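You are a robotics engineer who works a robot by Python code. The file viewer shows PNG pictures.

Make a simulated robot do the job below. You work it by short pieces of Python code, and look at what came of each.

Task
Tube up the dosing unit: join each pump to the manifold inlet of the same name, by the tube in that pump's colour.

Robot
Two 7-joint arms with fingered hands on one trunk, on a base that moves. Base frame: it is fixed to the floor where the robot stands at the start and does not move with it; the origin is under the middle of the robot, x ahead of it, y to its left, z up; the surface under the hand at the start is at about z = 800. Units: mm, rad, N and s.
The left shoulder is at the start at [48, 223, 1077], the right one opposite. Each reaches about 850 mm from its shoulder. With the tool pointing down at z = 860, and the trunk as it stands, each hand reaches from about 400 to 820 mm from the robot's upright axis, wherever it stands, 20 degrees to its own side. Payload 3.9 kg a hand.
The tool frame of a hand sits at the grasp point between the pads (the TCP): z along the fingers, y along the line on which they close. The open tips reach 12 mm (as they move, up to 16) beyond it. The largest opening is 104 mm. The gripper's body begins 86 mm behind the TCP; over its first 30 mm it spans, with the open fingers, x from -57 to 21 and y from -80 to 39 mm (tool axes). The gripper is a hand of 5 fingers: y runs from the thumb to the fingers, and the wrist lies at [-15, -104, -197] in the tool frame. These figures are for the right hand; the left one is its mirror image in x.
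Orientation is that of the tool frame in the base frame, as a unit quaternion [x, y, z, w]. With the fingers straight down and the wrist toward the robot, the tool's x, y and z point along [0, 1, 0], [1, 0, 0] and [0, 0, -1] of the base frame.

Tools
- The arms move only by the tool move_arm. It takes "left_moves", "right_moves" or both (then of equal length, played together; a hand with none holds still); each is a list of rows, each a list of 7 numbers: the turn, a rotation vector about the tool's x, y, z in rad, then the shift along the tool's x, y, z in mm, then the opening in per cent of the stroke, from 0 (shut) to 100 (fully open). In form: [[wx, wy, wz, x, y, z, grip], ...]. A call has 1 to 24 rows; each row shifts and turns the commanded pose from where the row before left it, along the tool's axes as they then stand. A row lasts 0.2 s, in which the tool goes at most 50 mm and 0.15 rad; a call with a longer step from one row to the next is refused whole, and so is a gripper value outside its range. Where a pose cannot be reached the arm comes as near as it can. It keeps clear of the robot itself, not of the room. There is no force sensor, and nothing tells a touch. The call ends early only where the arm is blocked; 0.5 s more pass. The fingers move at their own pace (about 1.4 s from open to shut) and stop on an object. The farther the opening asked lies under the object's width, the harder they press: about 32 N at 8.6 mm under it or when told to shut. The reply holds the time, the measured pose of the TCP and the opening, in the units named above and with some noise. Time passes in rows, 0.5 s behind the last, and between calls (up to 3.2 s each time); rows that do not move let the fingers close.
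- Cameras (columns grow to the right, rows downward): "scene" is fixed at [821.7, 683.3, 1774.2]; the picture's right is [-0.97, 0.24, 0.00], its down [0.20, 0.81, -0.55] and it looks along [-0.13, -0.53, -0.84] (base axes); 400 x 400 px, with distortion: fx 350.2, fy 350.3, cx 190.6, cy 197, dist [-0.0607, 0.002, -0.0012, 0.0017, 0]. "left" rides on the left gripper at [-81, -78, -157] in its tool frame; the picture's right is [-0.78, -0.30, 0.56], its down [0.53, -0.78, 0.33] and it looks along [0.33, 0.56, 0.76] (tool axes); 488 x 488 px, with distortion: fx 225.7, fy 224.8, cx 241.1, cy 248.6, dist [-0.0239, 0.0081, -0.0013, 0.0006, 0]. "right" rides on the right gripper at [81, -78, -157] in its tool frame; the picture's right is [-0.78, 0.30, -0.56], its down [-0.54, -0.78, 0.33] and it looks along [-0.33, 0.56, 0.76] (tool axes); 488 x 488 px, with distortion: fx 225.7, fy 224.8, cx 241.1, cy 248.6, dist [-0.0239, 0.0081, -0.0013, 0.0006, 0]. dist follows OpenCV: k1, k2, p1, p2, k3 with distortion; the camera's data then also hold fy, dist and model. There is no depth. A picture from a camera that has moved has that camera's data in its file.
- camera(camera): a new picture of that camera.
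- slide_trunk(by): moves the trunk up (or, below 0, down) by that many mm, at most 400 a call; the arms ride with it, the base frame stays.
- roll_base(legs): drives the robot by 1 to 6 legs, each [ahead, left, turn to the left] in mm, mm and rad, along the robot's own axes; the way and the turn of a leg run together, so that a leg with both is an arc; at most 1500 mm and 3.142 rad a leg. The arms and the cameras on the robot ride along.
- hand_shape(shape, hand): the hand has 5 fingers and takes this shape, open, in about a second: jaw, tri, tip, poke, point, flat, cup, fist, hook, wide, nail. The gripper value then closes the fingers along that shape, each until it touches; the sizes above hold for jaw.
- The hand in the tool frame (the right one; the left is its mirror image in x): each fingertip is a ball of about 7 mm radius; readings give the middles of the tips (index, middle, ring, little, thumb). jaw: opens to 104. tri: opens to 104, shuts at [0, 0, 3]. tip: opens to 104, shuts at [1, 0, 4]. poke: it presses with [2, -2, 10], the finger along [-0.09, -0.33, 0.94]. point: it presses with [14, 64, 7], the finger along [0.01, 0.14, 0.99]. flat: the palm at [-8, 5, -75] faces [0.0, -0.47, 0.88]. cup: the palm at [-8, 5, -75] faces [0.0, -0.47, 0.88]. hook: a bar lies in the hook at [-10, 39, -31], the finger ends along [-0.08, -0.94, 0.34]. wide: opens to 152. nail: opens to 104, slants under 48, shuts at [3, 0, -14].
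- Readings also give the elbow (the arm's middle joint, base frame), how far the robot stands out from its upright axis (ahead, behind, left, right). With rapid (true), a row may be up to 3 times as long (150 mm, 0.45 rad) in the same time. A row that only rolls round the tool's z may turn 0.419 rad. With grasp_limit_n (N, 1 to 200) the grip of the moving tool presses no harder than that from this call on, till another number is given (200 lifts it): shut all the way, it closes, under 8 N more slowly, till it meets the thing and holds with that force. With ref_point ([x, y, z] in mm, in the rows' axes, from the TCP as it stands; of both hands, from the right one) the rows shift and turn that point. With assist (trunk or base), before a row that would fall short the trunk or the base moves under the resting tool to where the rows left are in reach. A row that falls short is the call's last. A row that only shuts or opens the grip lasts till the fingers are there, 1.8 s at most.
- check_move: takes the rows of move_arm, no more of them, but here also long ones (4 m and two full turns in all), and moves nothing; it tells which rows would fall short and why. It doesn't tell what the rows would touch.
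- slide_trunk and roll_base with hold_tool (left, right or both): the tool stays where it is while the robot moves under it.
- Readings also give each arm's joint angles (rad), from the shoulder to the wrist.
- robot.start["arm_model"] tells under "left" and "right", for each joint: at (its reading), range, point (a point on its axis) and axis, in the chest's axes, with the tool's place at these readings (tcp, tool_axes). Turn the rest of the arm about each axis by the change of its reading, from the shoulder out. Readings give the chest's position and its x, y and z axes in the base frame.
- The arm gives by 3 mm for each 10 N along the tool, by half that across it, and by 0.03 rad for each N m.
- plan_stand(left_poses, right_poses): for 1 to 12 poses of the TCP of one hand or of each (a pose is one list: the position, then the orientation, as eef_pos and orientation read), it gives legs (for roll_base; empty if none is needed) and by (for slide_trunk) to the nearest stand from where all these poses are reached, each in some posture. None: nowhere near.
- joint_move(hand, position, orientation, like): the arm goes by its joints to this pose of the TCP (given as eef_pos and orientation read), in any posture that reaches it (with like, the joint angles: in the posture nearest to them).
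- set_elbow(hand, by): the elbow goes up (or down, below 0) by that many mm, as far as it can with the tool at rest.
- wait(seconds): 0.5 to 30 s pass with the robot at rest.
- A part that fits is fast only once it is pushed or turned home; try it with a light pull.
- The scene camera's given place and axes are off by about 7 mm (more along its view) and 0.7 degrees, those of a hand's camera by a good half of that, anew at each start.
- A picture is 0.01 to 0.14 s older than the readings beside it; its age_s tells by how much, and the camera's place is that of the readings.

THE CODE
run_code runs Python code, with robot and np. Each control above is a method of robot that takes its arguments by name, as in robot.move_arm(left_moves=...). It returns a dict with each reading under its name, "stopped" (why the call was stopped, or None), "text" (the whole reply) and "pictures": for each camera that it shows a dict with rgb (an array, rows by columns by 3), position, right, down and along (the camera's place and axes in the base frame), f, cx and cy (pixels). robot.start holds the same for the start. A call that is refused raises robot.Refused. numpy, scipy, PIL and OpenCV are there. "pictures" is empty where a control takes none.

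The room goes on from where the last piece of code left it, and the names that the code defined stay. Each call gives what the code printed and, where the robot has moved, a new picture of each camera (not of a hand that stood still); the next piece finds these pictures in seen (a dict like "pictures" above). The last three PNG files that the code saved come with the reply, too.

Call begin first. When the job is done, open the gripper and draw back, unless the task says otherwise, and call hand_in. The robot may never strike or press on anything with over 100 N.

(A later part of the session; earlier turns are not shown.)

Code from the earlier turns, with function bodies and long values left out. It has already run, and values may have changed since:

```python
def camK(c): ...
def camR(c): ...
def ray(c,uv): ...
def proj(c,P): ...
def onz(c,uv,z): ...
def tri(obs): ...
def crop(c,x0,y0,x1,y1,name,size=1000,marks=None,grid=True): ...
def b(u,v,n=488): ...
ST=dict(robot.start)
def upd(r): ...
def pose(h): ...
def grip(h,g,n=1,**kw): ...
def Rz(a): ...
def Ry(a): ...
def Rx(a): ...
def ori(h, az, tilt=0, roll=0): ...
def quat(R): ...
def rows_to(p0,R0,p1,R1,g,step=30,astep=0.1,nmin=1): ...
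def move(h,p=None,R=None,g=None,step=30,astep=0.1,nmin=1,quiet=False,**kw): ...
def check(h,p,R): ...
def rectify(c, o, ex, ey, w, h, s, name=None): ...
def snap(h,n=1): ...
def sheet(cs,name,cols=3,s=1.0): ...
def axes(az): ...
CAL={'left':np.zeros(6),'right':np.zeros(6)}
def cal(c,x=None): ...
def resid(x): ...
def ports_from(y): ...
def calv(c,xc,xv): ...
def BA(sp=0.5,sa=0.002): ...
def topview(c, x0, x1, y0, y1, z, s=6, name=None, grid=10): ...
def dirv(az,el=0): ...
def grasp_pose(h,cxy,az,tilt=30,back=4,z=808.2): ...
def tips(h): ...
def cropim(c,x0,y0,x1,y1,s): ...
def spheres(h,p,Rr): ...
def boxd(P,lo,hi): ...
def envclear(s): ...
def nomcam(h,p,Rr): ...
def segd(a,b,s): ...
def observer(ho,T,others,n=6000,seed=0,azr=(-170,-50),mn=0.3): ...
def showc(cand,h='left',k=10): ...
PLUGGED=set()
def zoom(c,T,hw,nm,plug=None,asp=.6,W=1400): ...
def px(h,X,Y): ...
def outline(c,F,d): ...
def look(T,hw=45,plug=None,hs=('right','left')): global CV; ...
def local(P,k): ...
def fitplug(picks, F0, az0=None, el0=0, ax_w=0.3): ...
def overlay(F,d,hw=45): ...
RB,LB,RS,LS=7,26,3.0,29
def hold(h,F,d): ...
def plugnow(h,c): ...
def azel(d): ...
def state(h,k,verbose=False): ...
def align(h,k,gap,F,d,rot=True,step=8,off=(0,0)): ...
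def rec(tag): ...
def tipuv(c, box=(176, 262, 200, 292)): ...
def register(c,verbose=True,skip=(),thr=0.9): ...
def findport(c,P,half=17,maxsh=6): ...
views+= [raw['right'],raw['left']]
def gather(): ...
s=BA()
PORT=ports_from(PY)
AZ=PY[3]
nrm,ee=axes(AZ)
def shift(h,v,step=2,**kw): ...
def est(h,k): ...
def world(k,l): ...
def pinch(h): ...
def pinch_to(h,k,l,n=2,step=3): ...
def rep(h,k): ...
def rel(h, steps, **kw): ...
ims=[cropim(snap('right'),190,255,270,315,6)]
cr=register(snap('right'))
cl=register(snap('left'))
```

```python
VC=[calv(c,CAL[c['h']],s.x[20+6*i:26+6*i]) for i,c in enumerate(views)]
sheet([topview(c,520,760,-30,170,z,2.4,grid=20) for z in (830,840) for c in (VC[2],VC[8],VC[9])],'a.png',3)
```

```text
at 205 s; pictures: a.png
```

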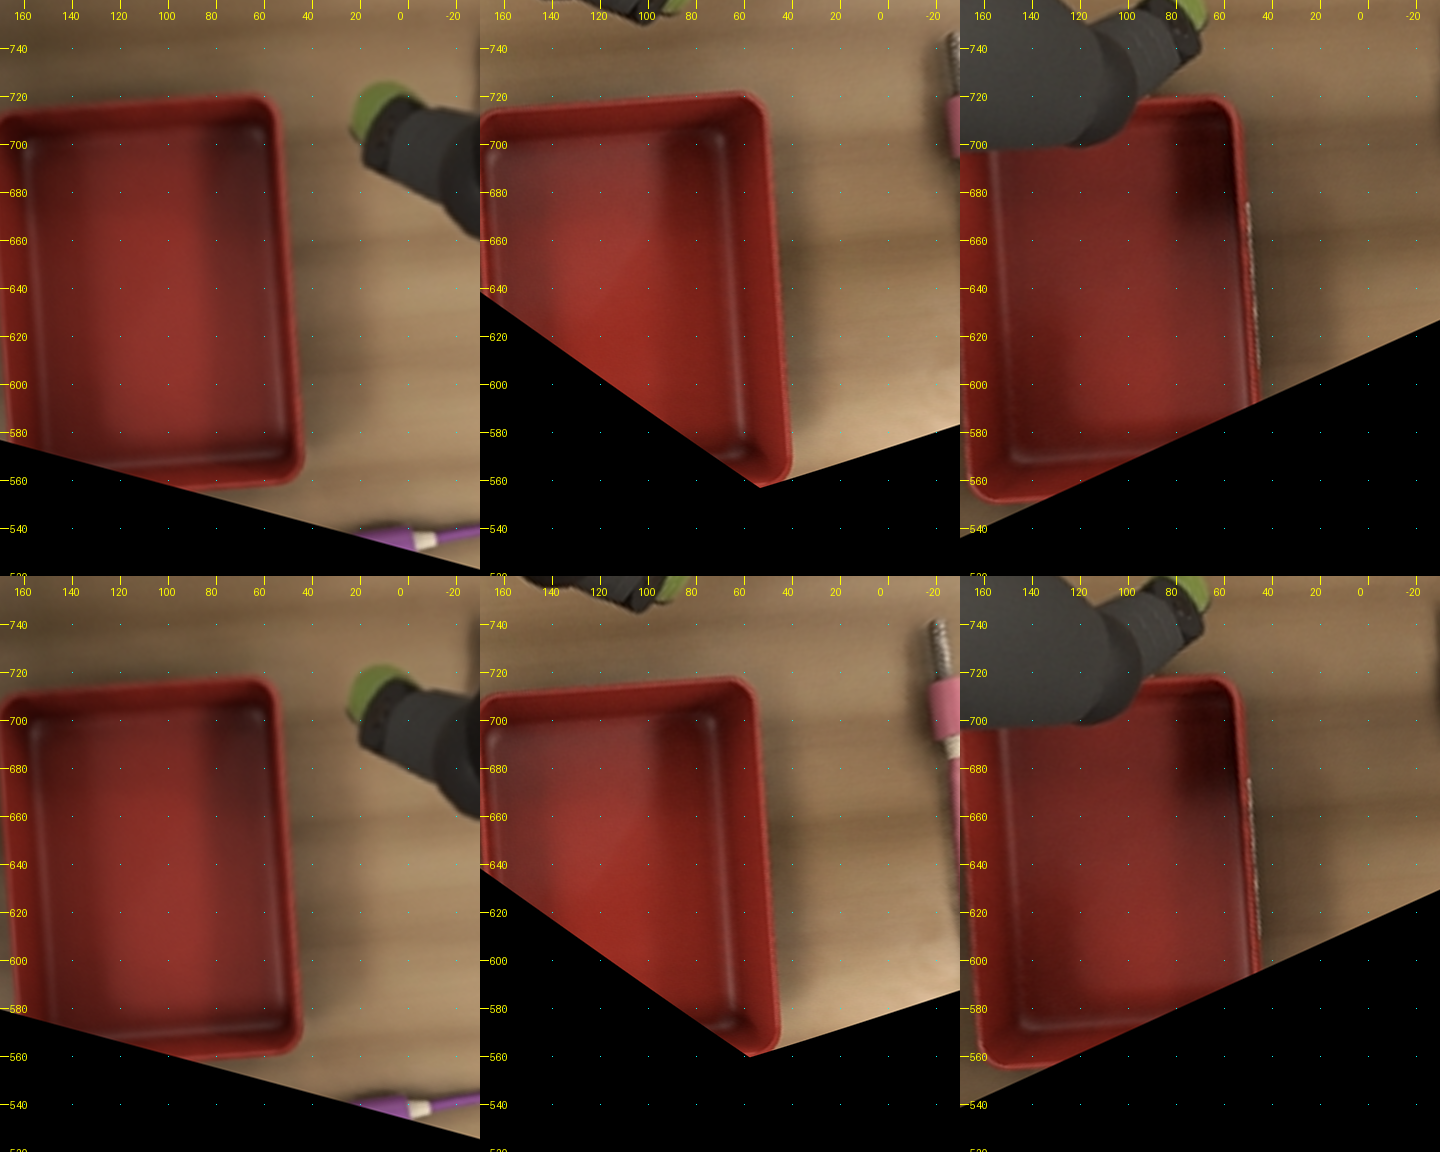

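```python
def envclear(s):
    P=s[:,:3]
    d=np.minimum.reduce([boxd(P,[-14,-45,800],[80,208,958]),boxd(P,[0,-228,800],[50,-68,895]),boxd(P,[-316,100,800],[-148,226,838]),boxd(P,[-255,265,800],[-165,470,875]),P[:,2]-800])
    return (d-s[:,3]).min()
po,Ro=[765,215,925],ori('left',-113,12,-30)
print(envclear(spheres('left',np.array(po),Ro)))
move('left',po,Ro);print(ST['left_elbow'])
def pick(h,cxy,az,tilt=30,back=5,z=806.3,g=30,lim=12,hover=70):
    pg,Rg=grasp_pose(h,cxy,az,tilt,back,z)
    t=check(h,pg,Rg)
    if not t.startswith('every'): print(t);return None
    move(h,pg+[0,0,hover],Rg,g=g)
    move(h,pg+[0,0,18],Rg,step=15)
    move(h,pg+[0,0,7],Rg,step=5)
    return pg,Rg
pg,Rg=pick('right',(733.5,-16.3),35)
cr=cal(snap('right'))
F=np.array([733.5,-16.3,806.3])+dirv(35)*13
zoom(cr,F,45,'a.png',(F,dirv(35)))
```

```text
52.54244637120246
left at [764.6 212.5 922.9] err [-0.4 -2.5 -2.1] ang 0.39 grip 29.2
[435.4, 583.2, 1095.6]
right at [728.9 -19.6 878.7] err [ 1.202  0.763 -0.208] ang 0.33 grip 30.3
right at [727.6 -20.5 826.8] err [-0.098 -0.137 -0.108] ang 0.54 grip 30.3
right at [727.3 -21.3 814.3] err [-0.398 -0.937 -1.608] ang 0.21 grip 30.3
at 211 s; pictures: scene, right, left, a.png
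```

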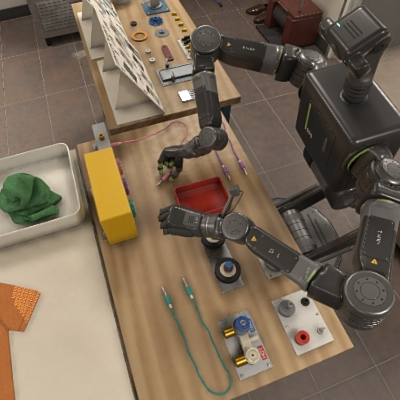

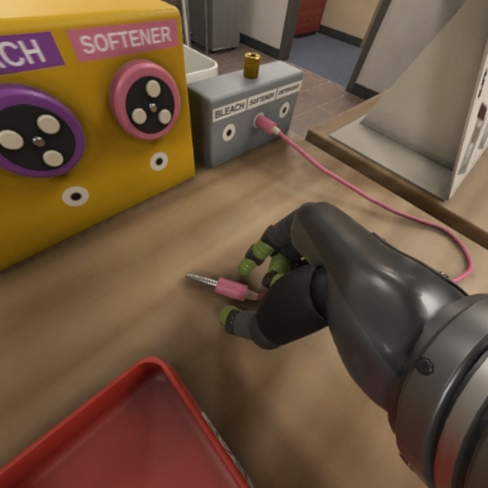

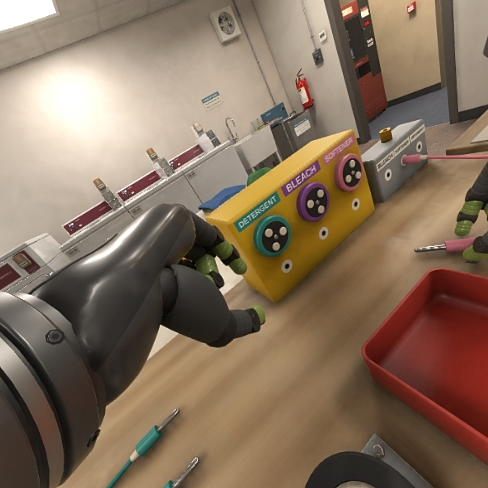

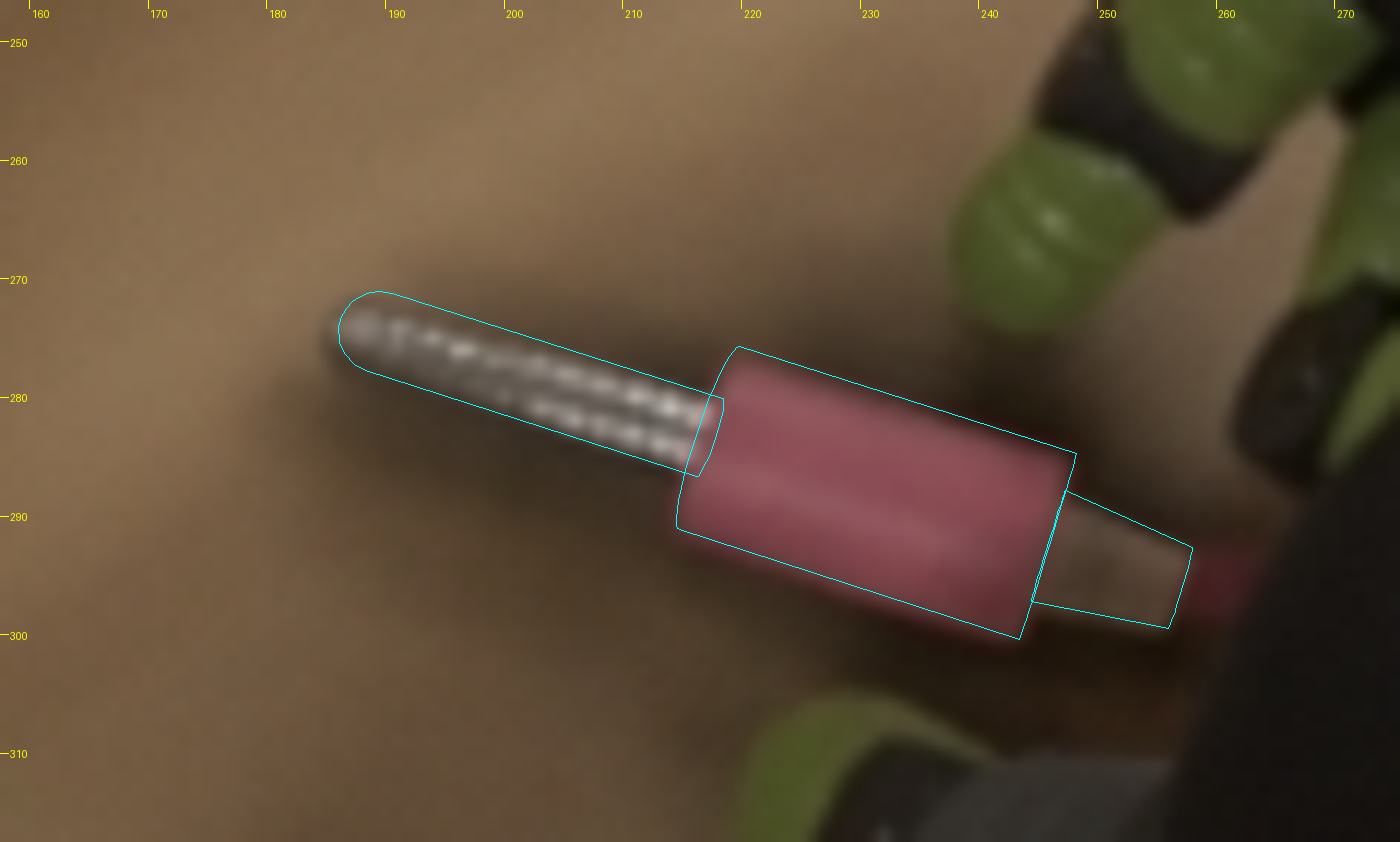

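```python
def down_grip(h,pg,Rg,lim=12):
    move(h,pg,Rg,step=2)
    print('  tips z',tips(h)[[0,4],2].round(1))
    grip(h,0,grasp_limit_n=lim);upd(robot.wait(seconds=1))
    print('  tips z',tips(h)[[0,4],2].round(1),'grip',ST[h+'_grip_width'],ST[h+'_fingertips'][0],ST[h+'_fingertips'][4])
down_grip('right',pg,Rg)
ims=[cropim(snap('right'),175,255,275,320,7)]
shift('right',[0,0,45],step=8)
print(ST['right_fingertips'][0],ST['right_fingertips'][4])
ims.append(cropim(snap('right'),175,255,275,320,7));sheet(ims,'a.png',2)
```

```text
right at [728.  -20.  811.9] err [0.302 0.363 2.992] ang 0.21 grip 30.6
  tips z [808.7 809.1]
  tips z [809.1 809.6] grip 9.0 [0.9, 9.8, 3.7] [0.7, -12.9, 3.2]
  moved(ahead,left,up) [-1.9 -0.4 42.4] turn [-0.36  0.03 -0.11] grip 8.4
[1.2, 10.6, 4.3] [0.1, -13.2, 3.5]
at 215 s; pictures: scene, right, a.png
```

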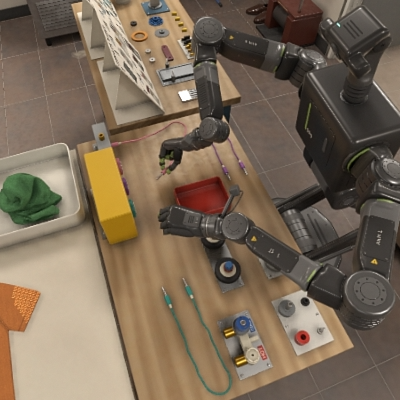

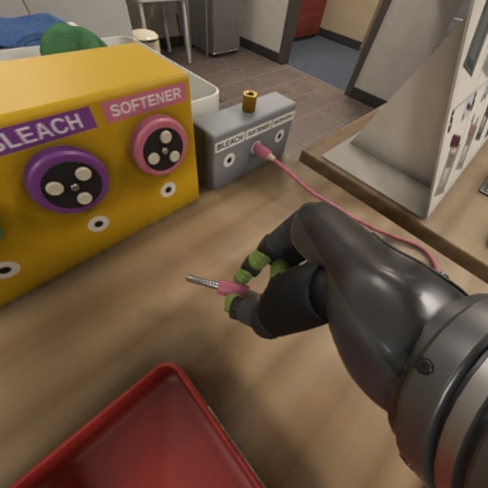

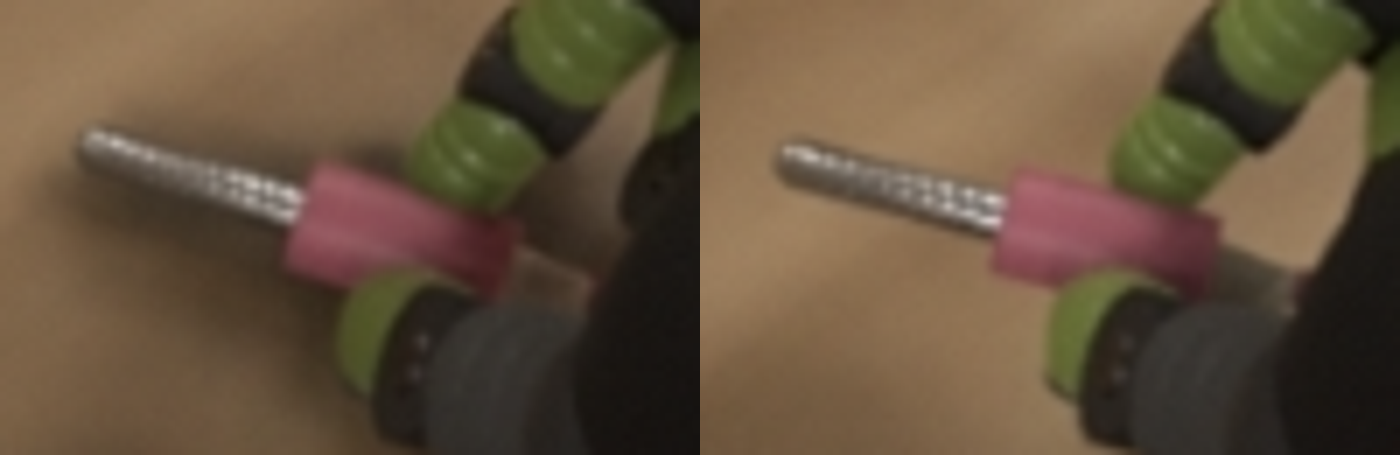

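```python
Ri=ori('right',AZ,30,0)
print(check('right',world('sof',[-20,0,3]),Ri)[:100])
move('right',world('sof',[-100,0,8]),Ri,step=12,astep=.06)
print(ST['right_elbow'])
look(pose('right')[0]+nrm*12,45)
```

```text
every row is in reach
right fingertips at the last pose, as now bent (base frame): [[862.0, -43.0, 8
right at [778.5 -39.3 849.3] err [ 0.573 -0.626 -0.062] ang 0.51 grip 9.4
[550.9, -208.0, 1115.2]
right {'ble': 0.99, 'sof': 0.99, 'm1': 0.99, 'm3': 0.95} corr [-0.3 -0.8  0.1  4.4  0.3 -1.3] res 0.13
left {'det': 0.99, 'ble': 0.99, 'sof': 0.99, 'm1': 0.99, 'm3': 0.97} corr [-0.5  0.7 -1.   0.3 -0.6  0.1] res 0.09
at 217 s; pictures: scene, right, a.png, b.png
```

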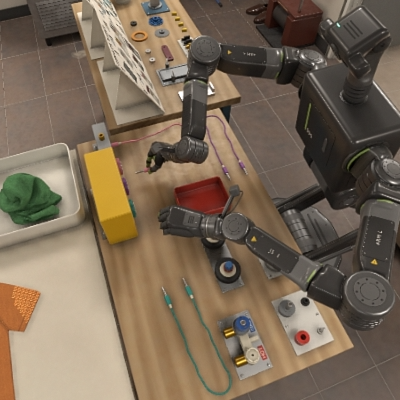

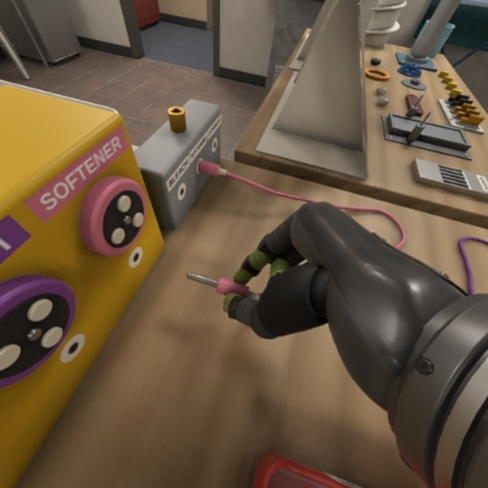

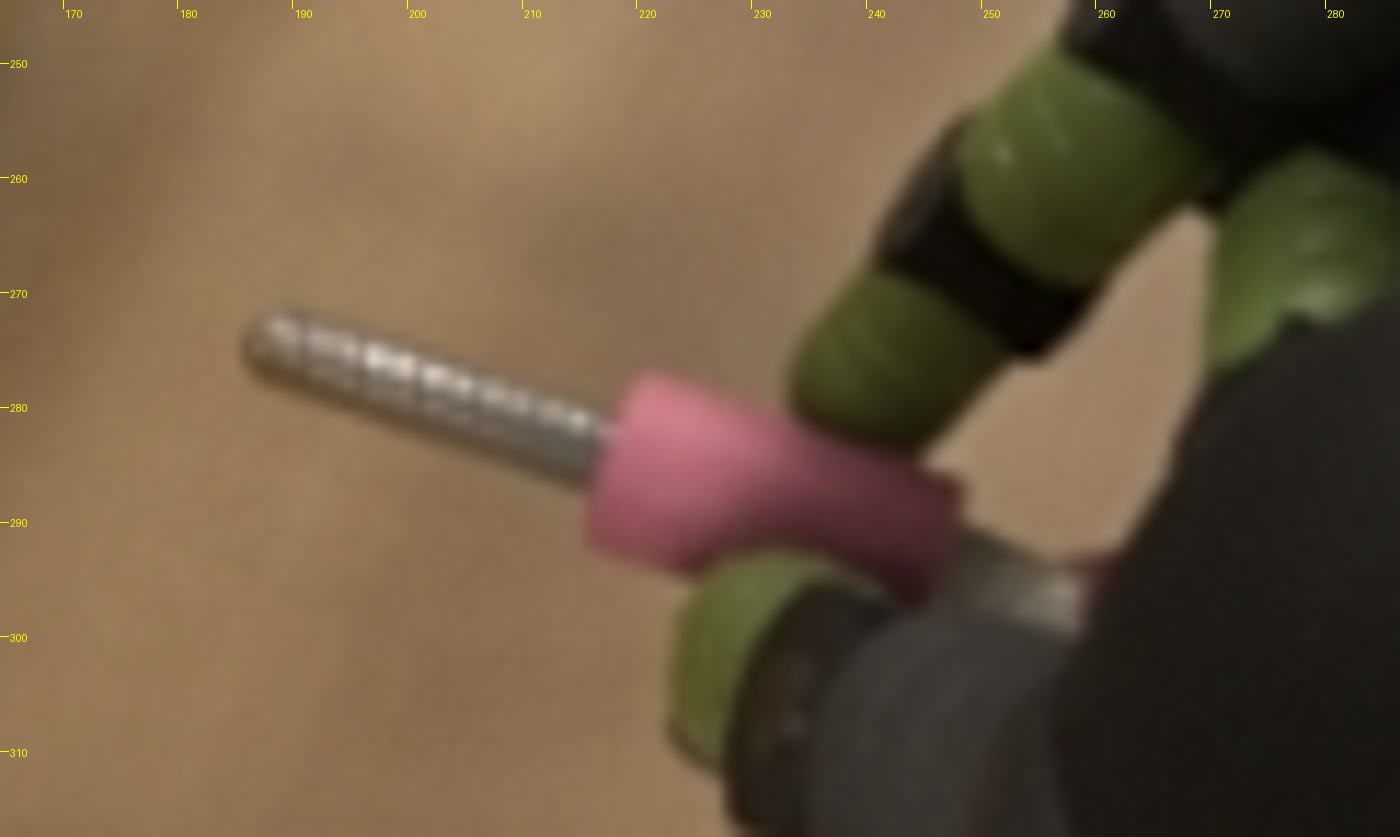

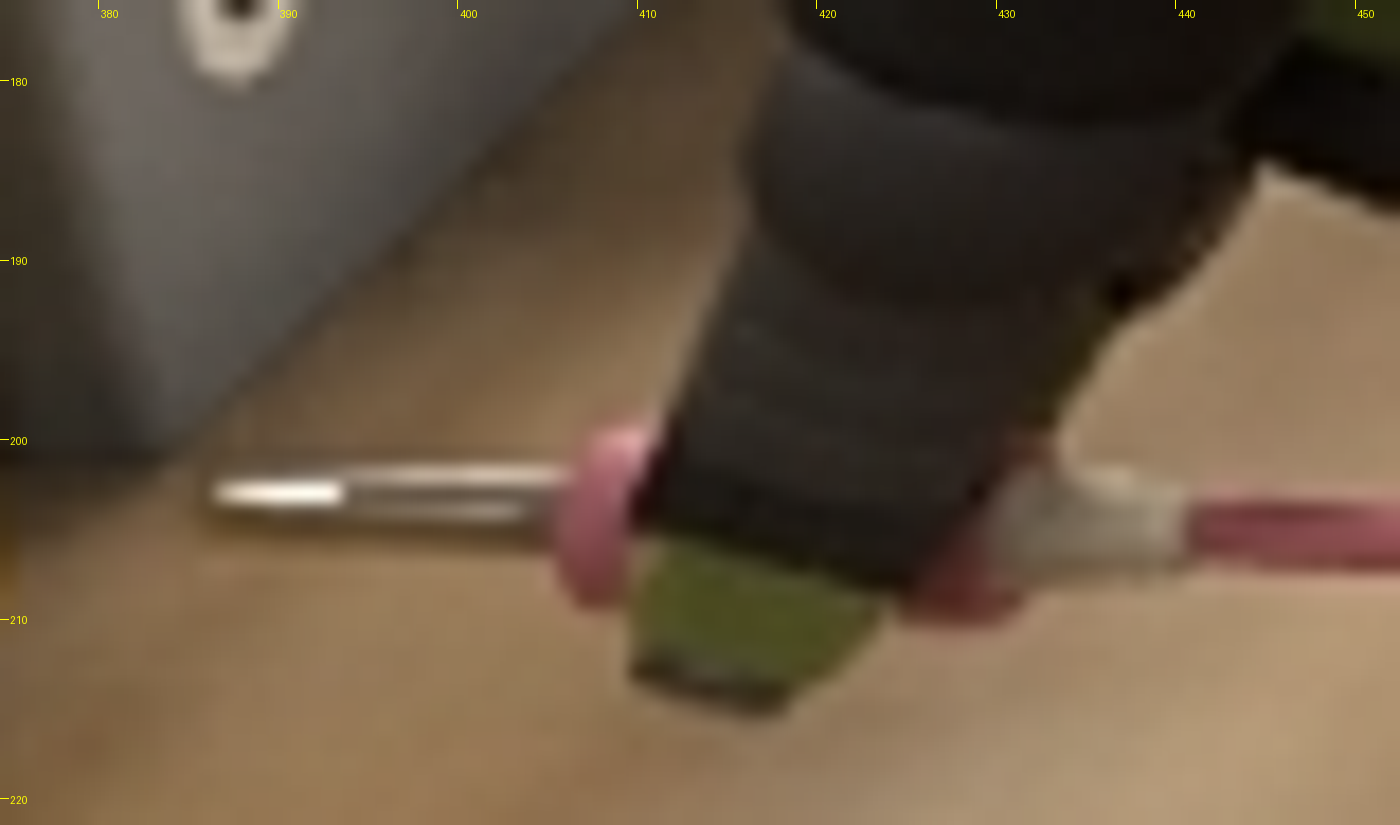

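```python
F,d=fitplug({'right':[(26,280,345),(0,607,455),(-26,945,565)],'left':[(26,230,497),(0,595,512),(-26,1000,528),(-36,1195,533)]},pose('right')[0])
print('tip',local(F+d*LS,'sof'));hold('right',F,d)
def approach(h,k,F,d):
    align(h,k,28,F,d);c,F,d=state(h,k,True)
    align(h,k,14,F,d,rot=False,step=5);c,F,d=state(h,k,True)
    align(h,k,7,F,d,rot=False,step=3);c,F,d=state(h,k,True)
    align(h,k,3,F,d,rot=False,step=3);c,F,d=state(h,k,True)
    return F,d
F,d=approach('right','sof',F,d)
look(F,45,(F,d))
```

```text
fit [797.753 -35.481 843.662   5.598   1.647] res [-0.13 -0.09 -0.01  0.07  0.2  -0.02 -0.17  0.03 -0.03  0.06 -0.13  0.06  0.19 -0.08]
tip [-50.98    1.627   3.134]
right {'ble': 0.93, 'sof': 0.96, 'm1': 0.96, 'm3': 0.94} corr [-1.3 -1.  -0.2  1.1 -0.   1.8] res 0.28
  tip(ahead,left,up) [-28.74  -0.68  -0.5 ] az/el [ 5.08 -0.26] grip 9.4 corr [-1.3 -1.  -0.2]
right {'ble': 0.77, 'sof': 0.95, 'm1': 0.97, 'm3': 0.91} corr [-1.   0.2 -1.3 -0.9 -0.4  0.4] res 0.06
  tip(ahead,left,up) [-13.21   0.31   0.54] az/el [ 5.12 -0.1 ] grip 9.4 corr [-1.   0.2 -1.3]
right {'ble': 0.56, 'sof': 0.83, 'm1': 0.97, 'm3': 0.9} corr [ 0.2 -0.8  0.9  0.4  0.3  0.2] res 0.07
  tip(ahead,left,up) [-7.4  -0.78  0.36] az/el [ 5.12 -0.17] grip 8.7 corr [ 0.2 -0.8  0.9]
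right {'ble': 0.5, 'sof': 0.61, 'm1': 0.97, 'm3': 0.94} corr [-0.  -0.6  0.1 -0.8 -0.1  0.5] res 0.14
  tip(ahead,left,up) [-2.84  0.33 -0.06] az/el [ 5.11 -0.14] grip 8.7 corr [-0.  -0.6  0.1]
right {'ble': 0.5, 'sof': 0.61, 'm1': 0.97, 'm3': 0.93} corr [-0.  -0.6  0.  -0.8 -0.1  0.4] res 0.14
left {'det': 0.99, 'ble': 0.99, 'sof': 0.94, 'm1': 0.26, 'm3': 0.34} corr [-0.4  0.5 -0.9 -0.2 -0.6 -0.2] res 0.1
at 221 s; pictures: scene, right, a.png, b.png
```

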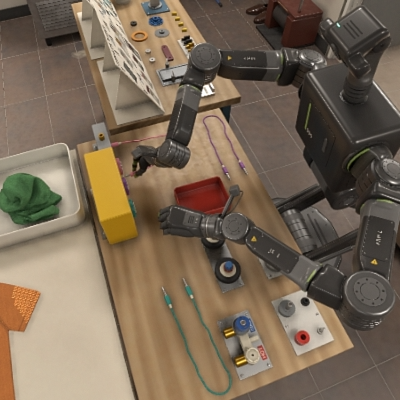

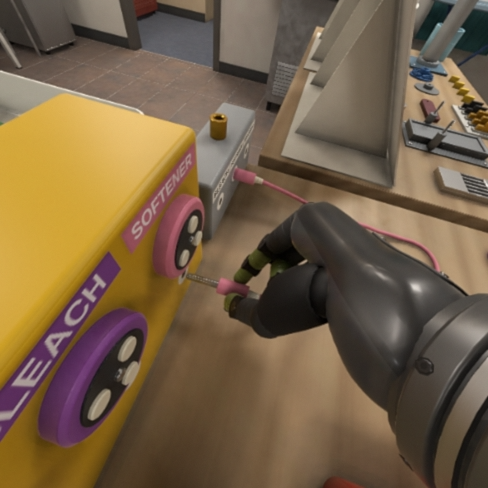

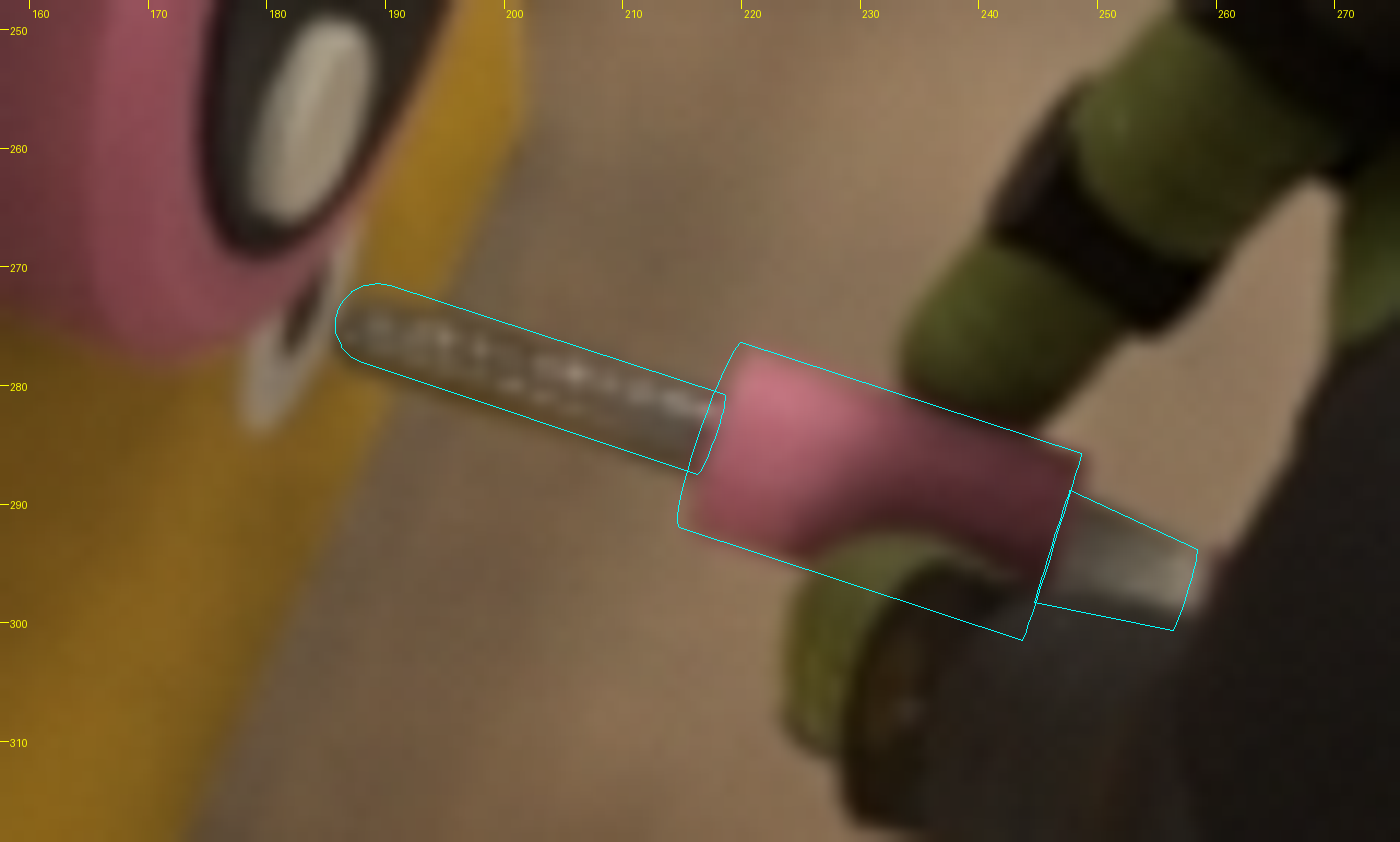

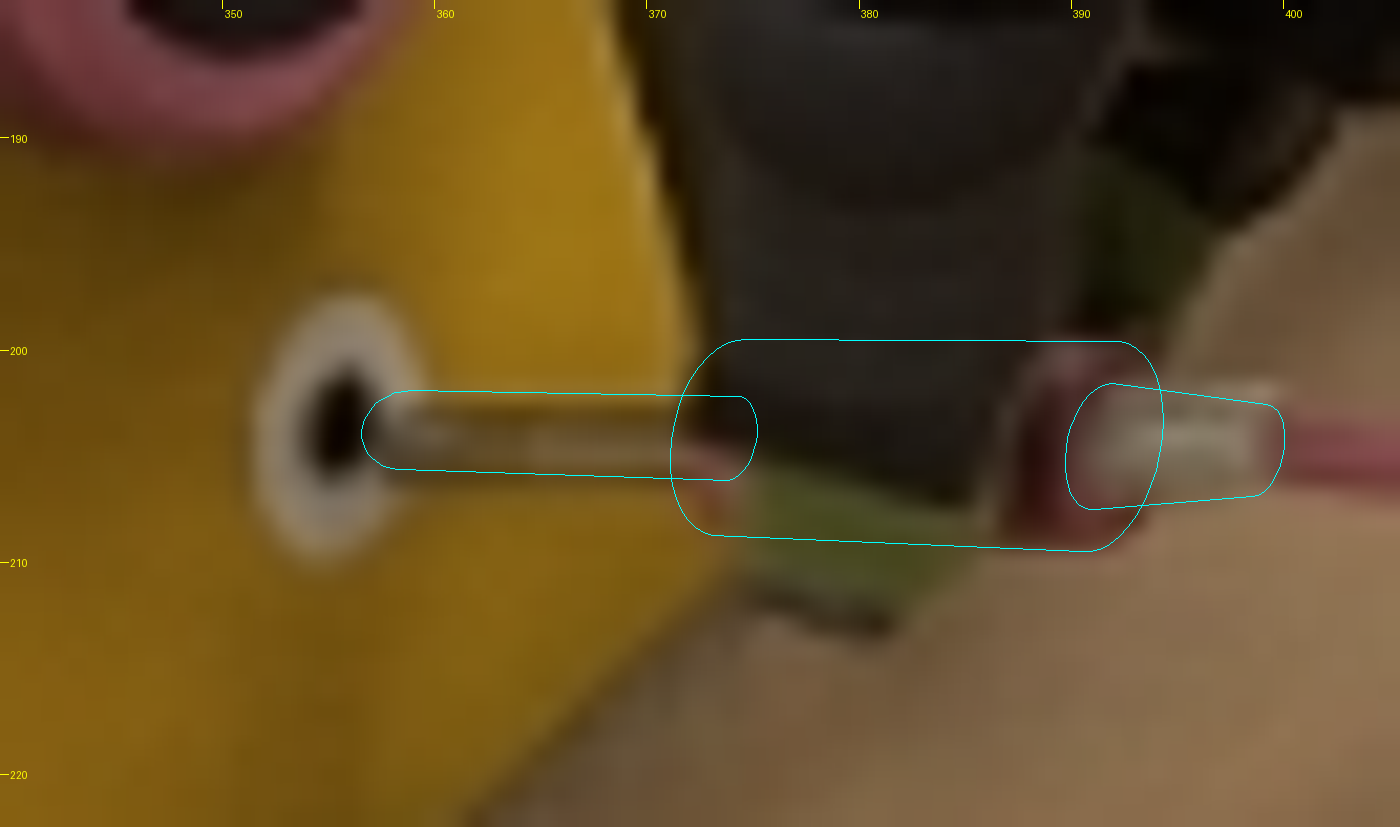

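```python
rel('right',[(0.5,-0.3,0.8)]+[(2,0,0)]*5);c,F,d=est('right','sof');ims=[cropim(c,170,255,270,315,7),cropim(snap('left'),340,183,410,225,10)]
rel('right',[(2,0,0)]*4);c,F,d=est('right','sof');ims+=[cropim(c,170,255,270,315,7),cropim(snap('left'),340,183,410,225,10)]
rep('right','sof');sheet(ims,'a.png',2)
```

```text
est tip [ 9.4 -0.1 -0.5] body front [-19.6  -0.2  -0.4] [1.2, 10.6, 4.3] [1.4, -12.9, 3.1]
  est tip [15.6 -0.4  1.3] body front [-13.4  -0.4   1.4] [1.3, 9.9, 4.2] [0.2, -11.6, 2.8]
  pinch [-30.2  -2.7   4.3] tips [array([-29.1, -12.6,   3.9]), array([-30.6,   8.9,   4.6])] grip 8.6
at 224 s; pictures: scene, right, a.png
```

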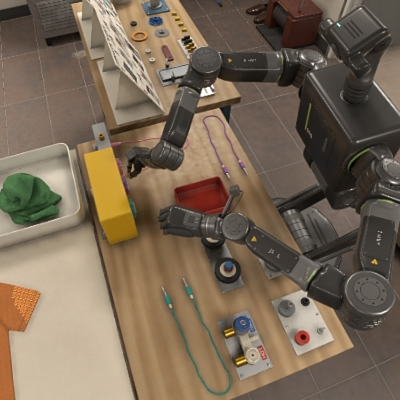

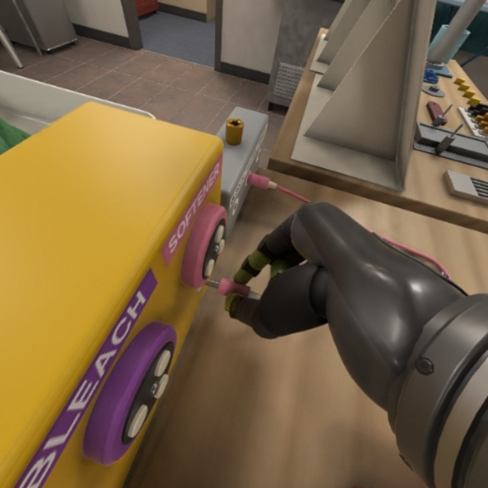

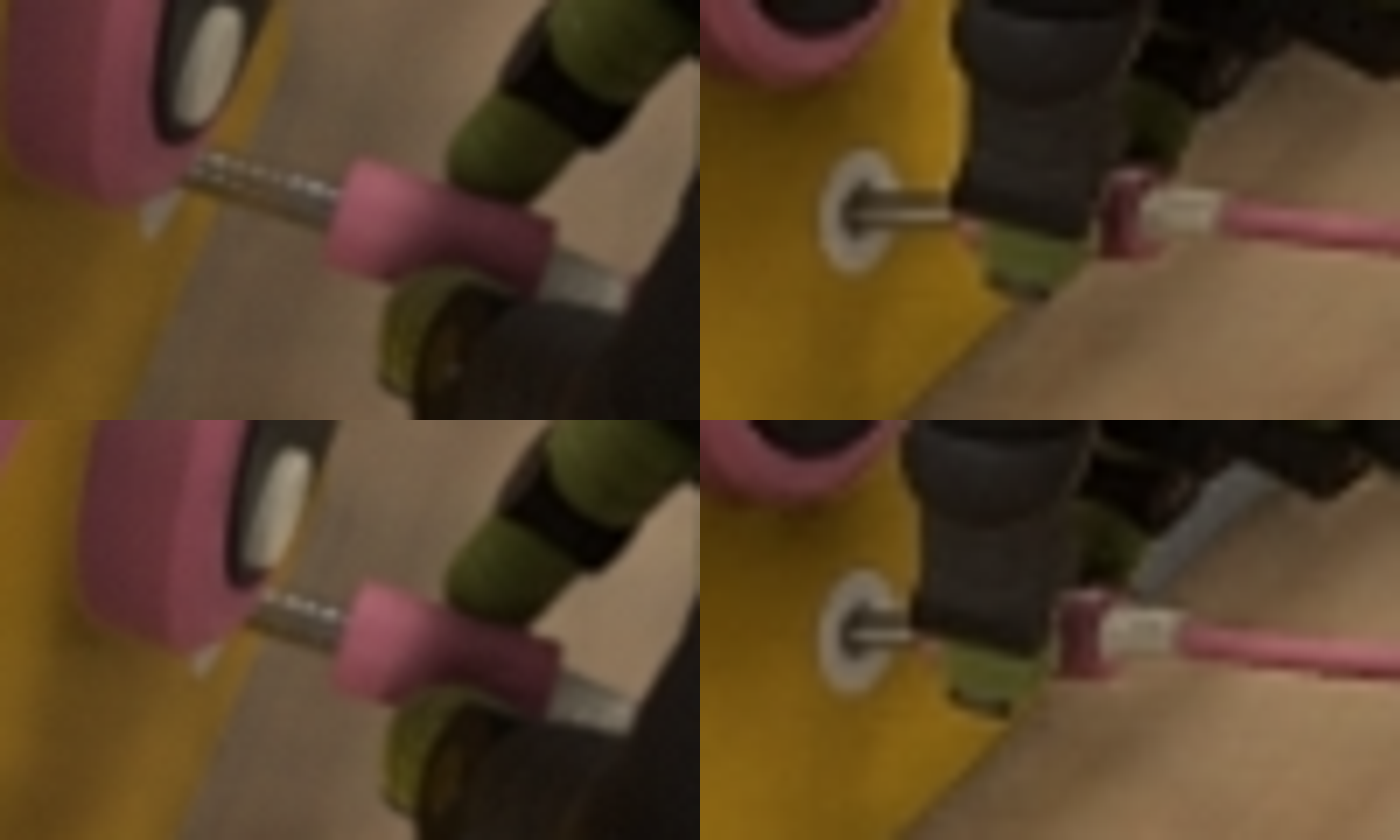

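```python
rel('right',[(-1,0,0)]*2)
grip('right',24)
pinch_to('right','sof',[-48.5,-1.2,0.3],3,step=5)
look(PORT['sof']-nrm*28,40,(PORT['sof']-nrm*14.5,nrm))
```

```text
pinch at [-47.2  -0.2  -0. ]
right {'ble': 0.48, 'sof': 0.54, 'm1': 0.97, 'm3': 0.9} corr [-0.2 -0.6  0.3 -0.3  0.1  0.9] res 0.1
left {'det': 0.99, 'ble': 0.99, 'sof': 0.9, 'm1': 0.19, 'm3': 0.29} corr [-0.5  0.4 -0.8 -0.4 -0.6  0.1] res 0.08
at 229 s; pictures: scene, right, a.png, b.png
```

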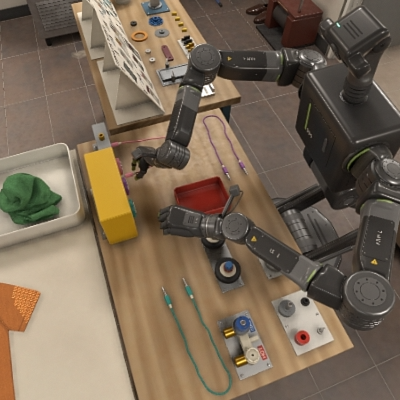

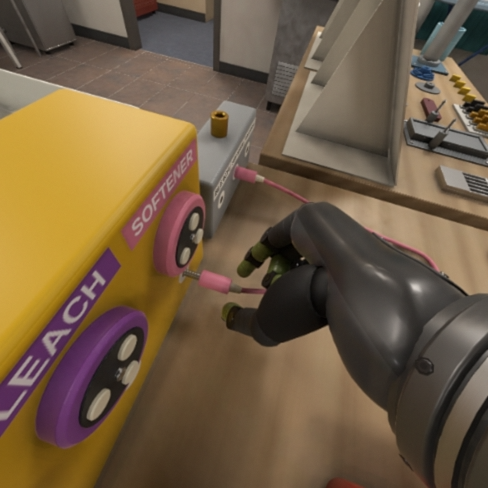

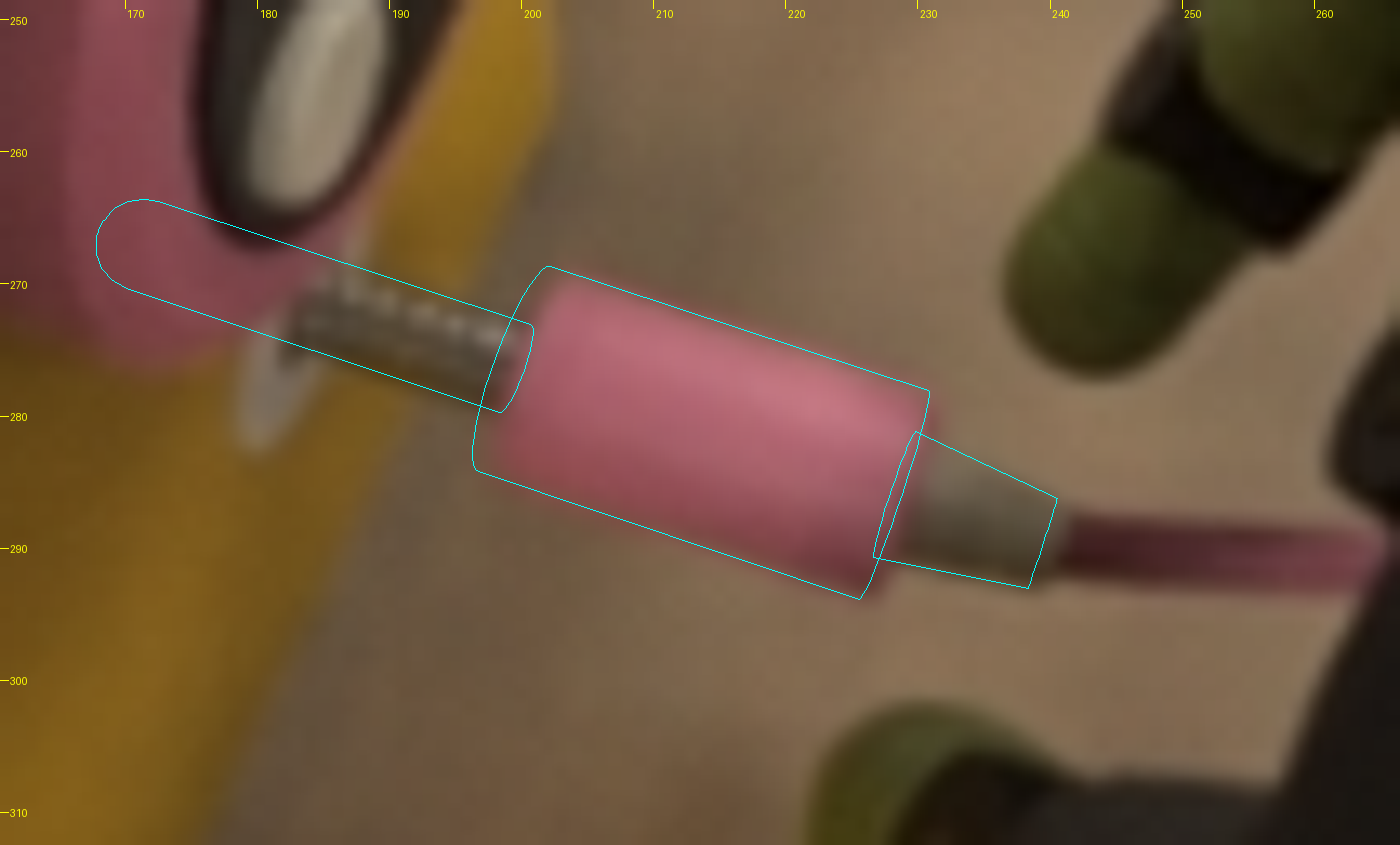

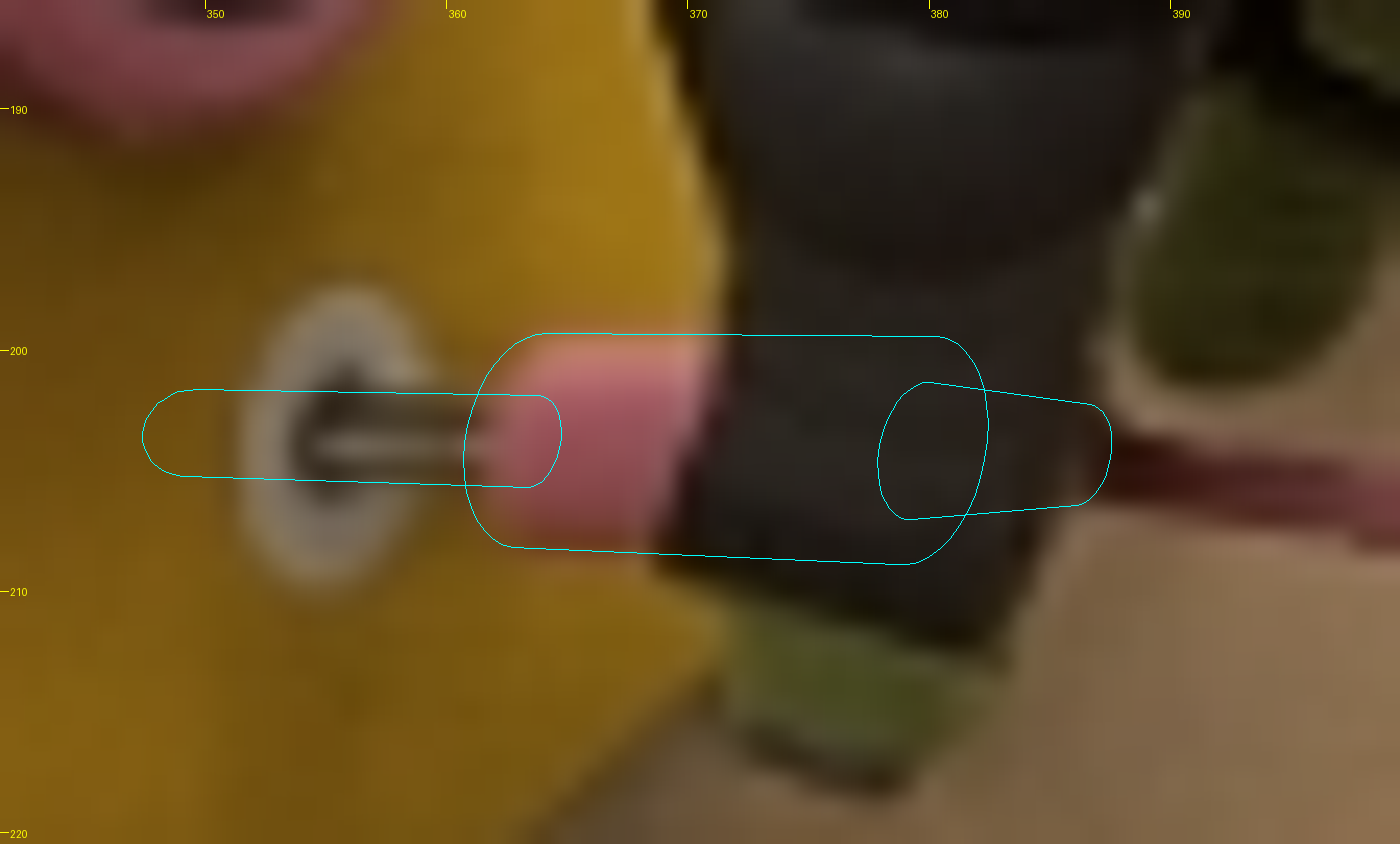

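```python
def push_home(h,k,maxlag=11,box=None):
    grip(h,0,grasp_limit_n=14);upd(robot.wait(seconds=0.5));rep(h,k)
    a0=local(pinch(h),k)[0];cmd=0;ims=[];stall=0;last=a0
    box=box or ((185,255,265,315) if h=='right' else (217,255,297,315))
    for i in range(12):
        r=rel(h,[(1,0,0)]*3);cmd+=3;l=local(pinch(h),k);lag=cmd-(l[0]-a0)
        print('  pinch',l.round(1),'lag',round(lag,1),'tips',[local(t,k).round(1) for t in tips(h)[[0,4]]]);ims.append(cropim(snap(h),*box,4.5))
        if r['stopped'] or lag>maxlag or l[0]>-27.5 or abs(l[2])>5: break
        if l[0]>-31.5 and lag>6.5 and l[0]-last<1.2: break
        last=l[0]
    sheet(ims,'c.png',4);return lag
pinch_to('right','sof',[-49,-1.2,0.3],1)
lag=push_home('right','sof')
```

```text
pinch at [-49.3  -0.7   1.3]
  pinch [-50.5  -1.1   0.8] tips [array([-47.6,  -7.5,  -0.2]), array([-50.4,   9.4,  -0.2])] grip 0.0
  pinch [-49.3  -2.2  -0. ] lag 1.8 tips [array([-46.4,  -8.6,  -1. ]), array([-49.2,   8.3,  -1. ])]
  pinch [-48.2  -3.2   0.8] lag 3.7 tips [array([-45.3,  -9.6,  -0.2]), array([-49. ,   6.5,  -0.9])]
  pinch [-45.6  -2.3   1.9] lag 4.1 tips [array([-42.7,  -8.7,   0.8]), array([-47.6,   7.4,  -0.5])]
  pinch [-44.5  -3.    0.9] lag 6.0 tips [array([-41.6,  -9.4,  -0.2]), array([-47.3,   7.1,  -0.7])]
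  pinch [-42.9  -2.    1.8] lag 7.4 tips [array([-40. ,  -8.4,   0.7]), array([-47.5,   6.9,   0.5])]
  pinch [-40.7  -2.3   0.8] lag 8.2 tips [array([-39.5,  -8.8,   0.3]), array([-45.5,   6.8,  -1.5])]
  pinch [-40.2  -2.5   2.8] lag 10.7 tips [array([-39. ,  -9. ,   2.3]), array([-45. ,   6.7,   0.5])]
  pinch [-32.5  -1.5   3.7] lag 6.0 tips [array([-31.3,  -8.1,   3.2]), array([-37.2,   7.6,   1.4])]
  pinch [-29.1  -2.3   3.8] lag 5.5 tips [array([-26.6,  -8. ,   2.4]), array([-33.8,   6.9,   1.5])]
  pinch [-28.7  -2.4   4. ] lag 8.1 tips [array([-28.2,  -8.8,   1.9]), array([-33.4,   6.8,   1.7])]
at 240 s; pictures: scene, right, c.png
```

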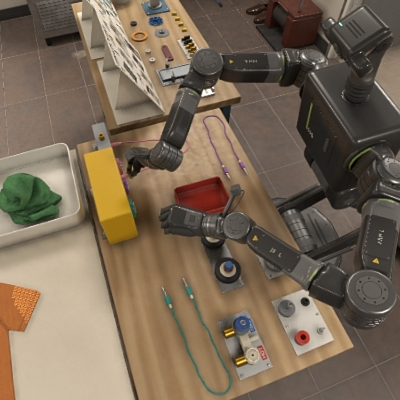

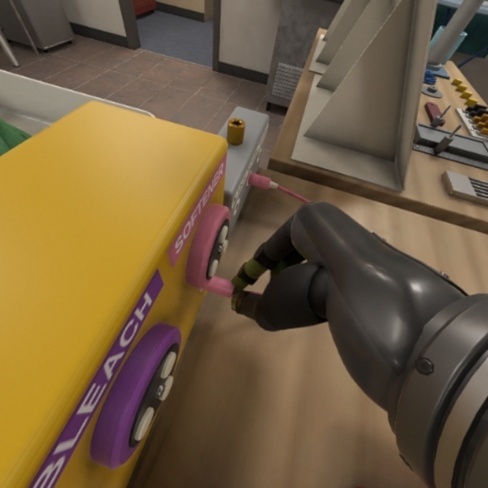

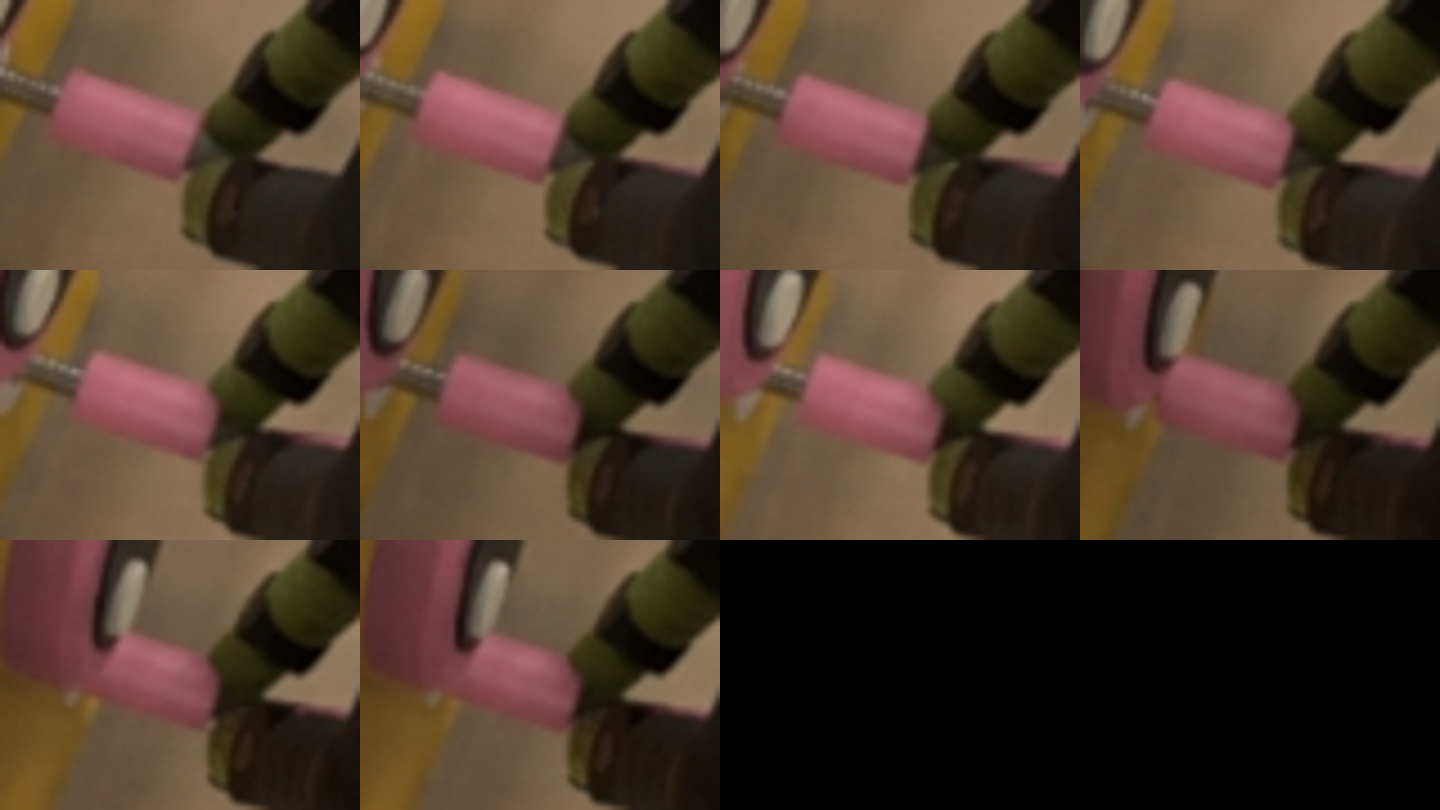

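```python
def release(h,k,lag,hs=('right','left')):
    n=int(round(lag/1.5))
    rel(h,[(-1.5,0,0)]*max(n-1,1));rep(h,k)
    grip(h,0,3,grasp_limit_n=3)
    rel(h,[(-1.5,0,0)]*5);rep(h,k)
    grip(h,24,grasp_limit_n=12)
    shift(h,-nrm*25+[0,0,30],step=8)
    PLUGGED.add(k)
    look(PORT[k]-nrm*18,40,(PORT[k],nrm),hs)
release('right','sof',lag)
```

```text
pinch [-29.4  -2.1   3.9] tips [array([-26.9,  -8.4,   3.2]), array([-32.9,   6.7,   2.4])] grip 0.0
  pinch [-32.   -2.7   3.7] tips [array([-30.2,  -5.3,   3.5]), array([-34.6,   8.6,   0.1])] grip 0.0
  moved(ahead,left,up) [-25.    1.3  29.6] turn [0. 0. 0.] grip 25.7
right {'ble': 0.52, 'm1': 0.91, 'm3': 0.9} corr [-1.1 -0.3 -0.7 -1.2 -0.5  0.3] res 0.14
left {'det': 0.99, 'ble': 0.99, 'm1': 0.31, 'm3': 0.31} corr [-0.1  0.5 -0.3 -0.2 -0.2 -0.3] res 0.07
at 246 s; pictures: scene, right, a.png, b.png
```

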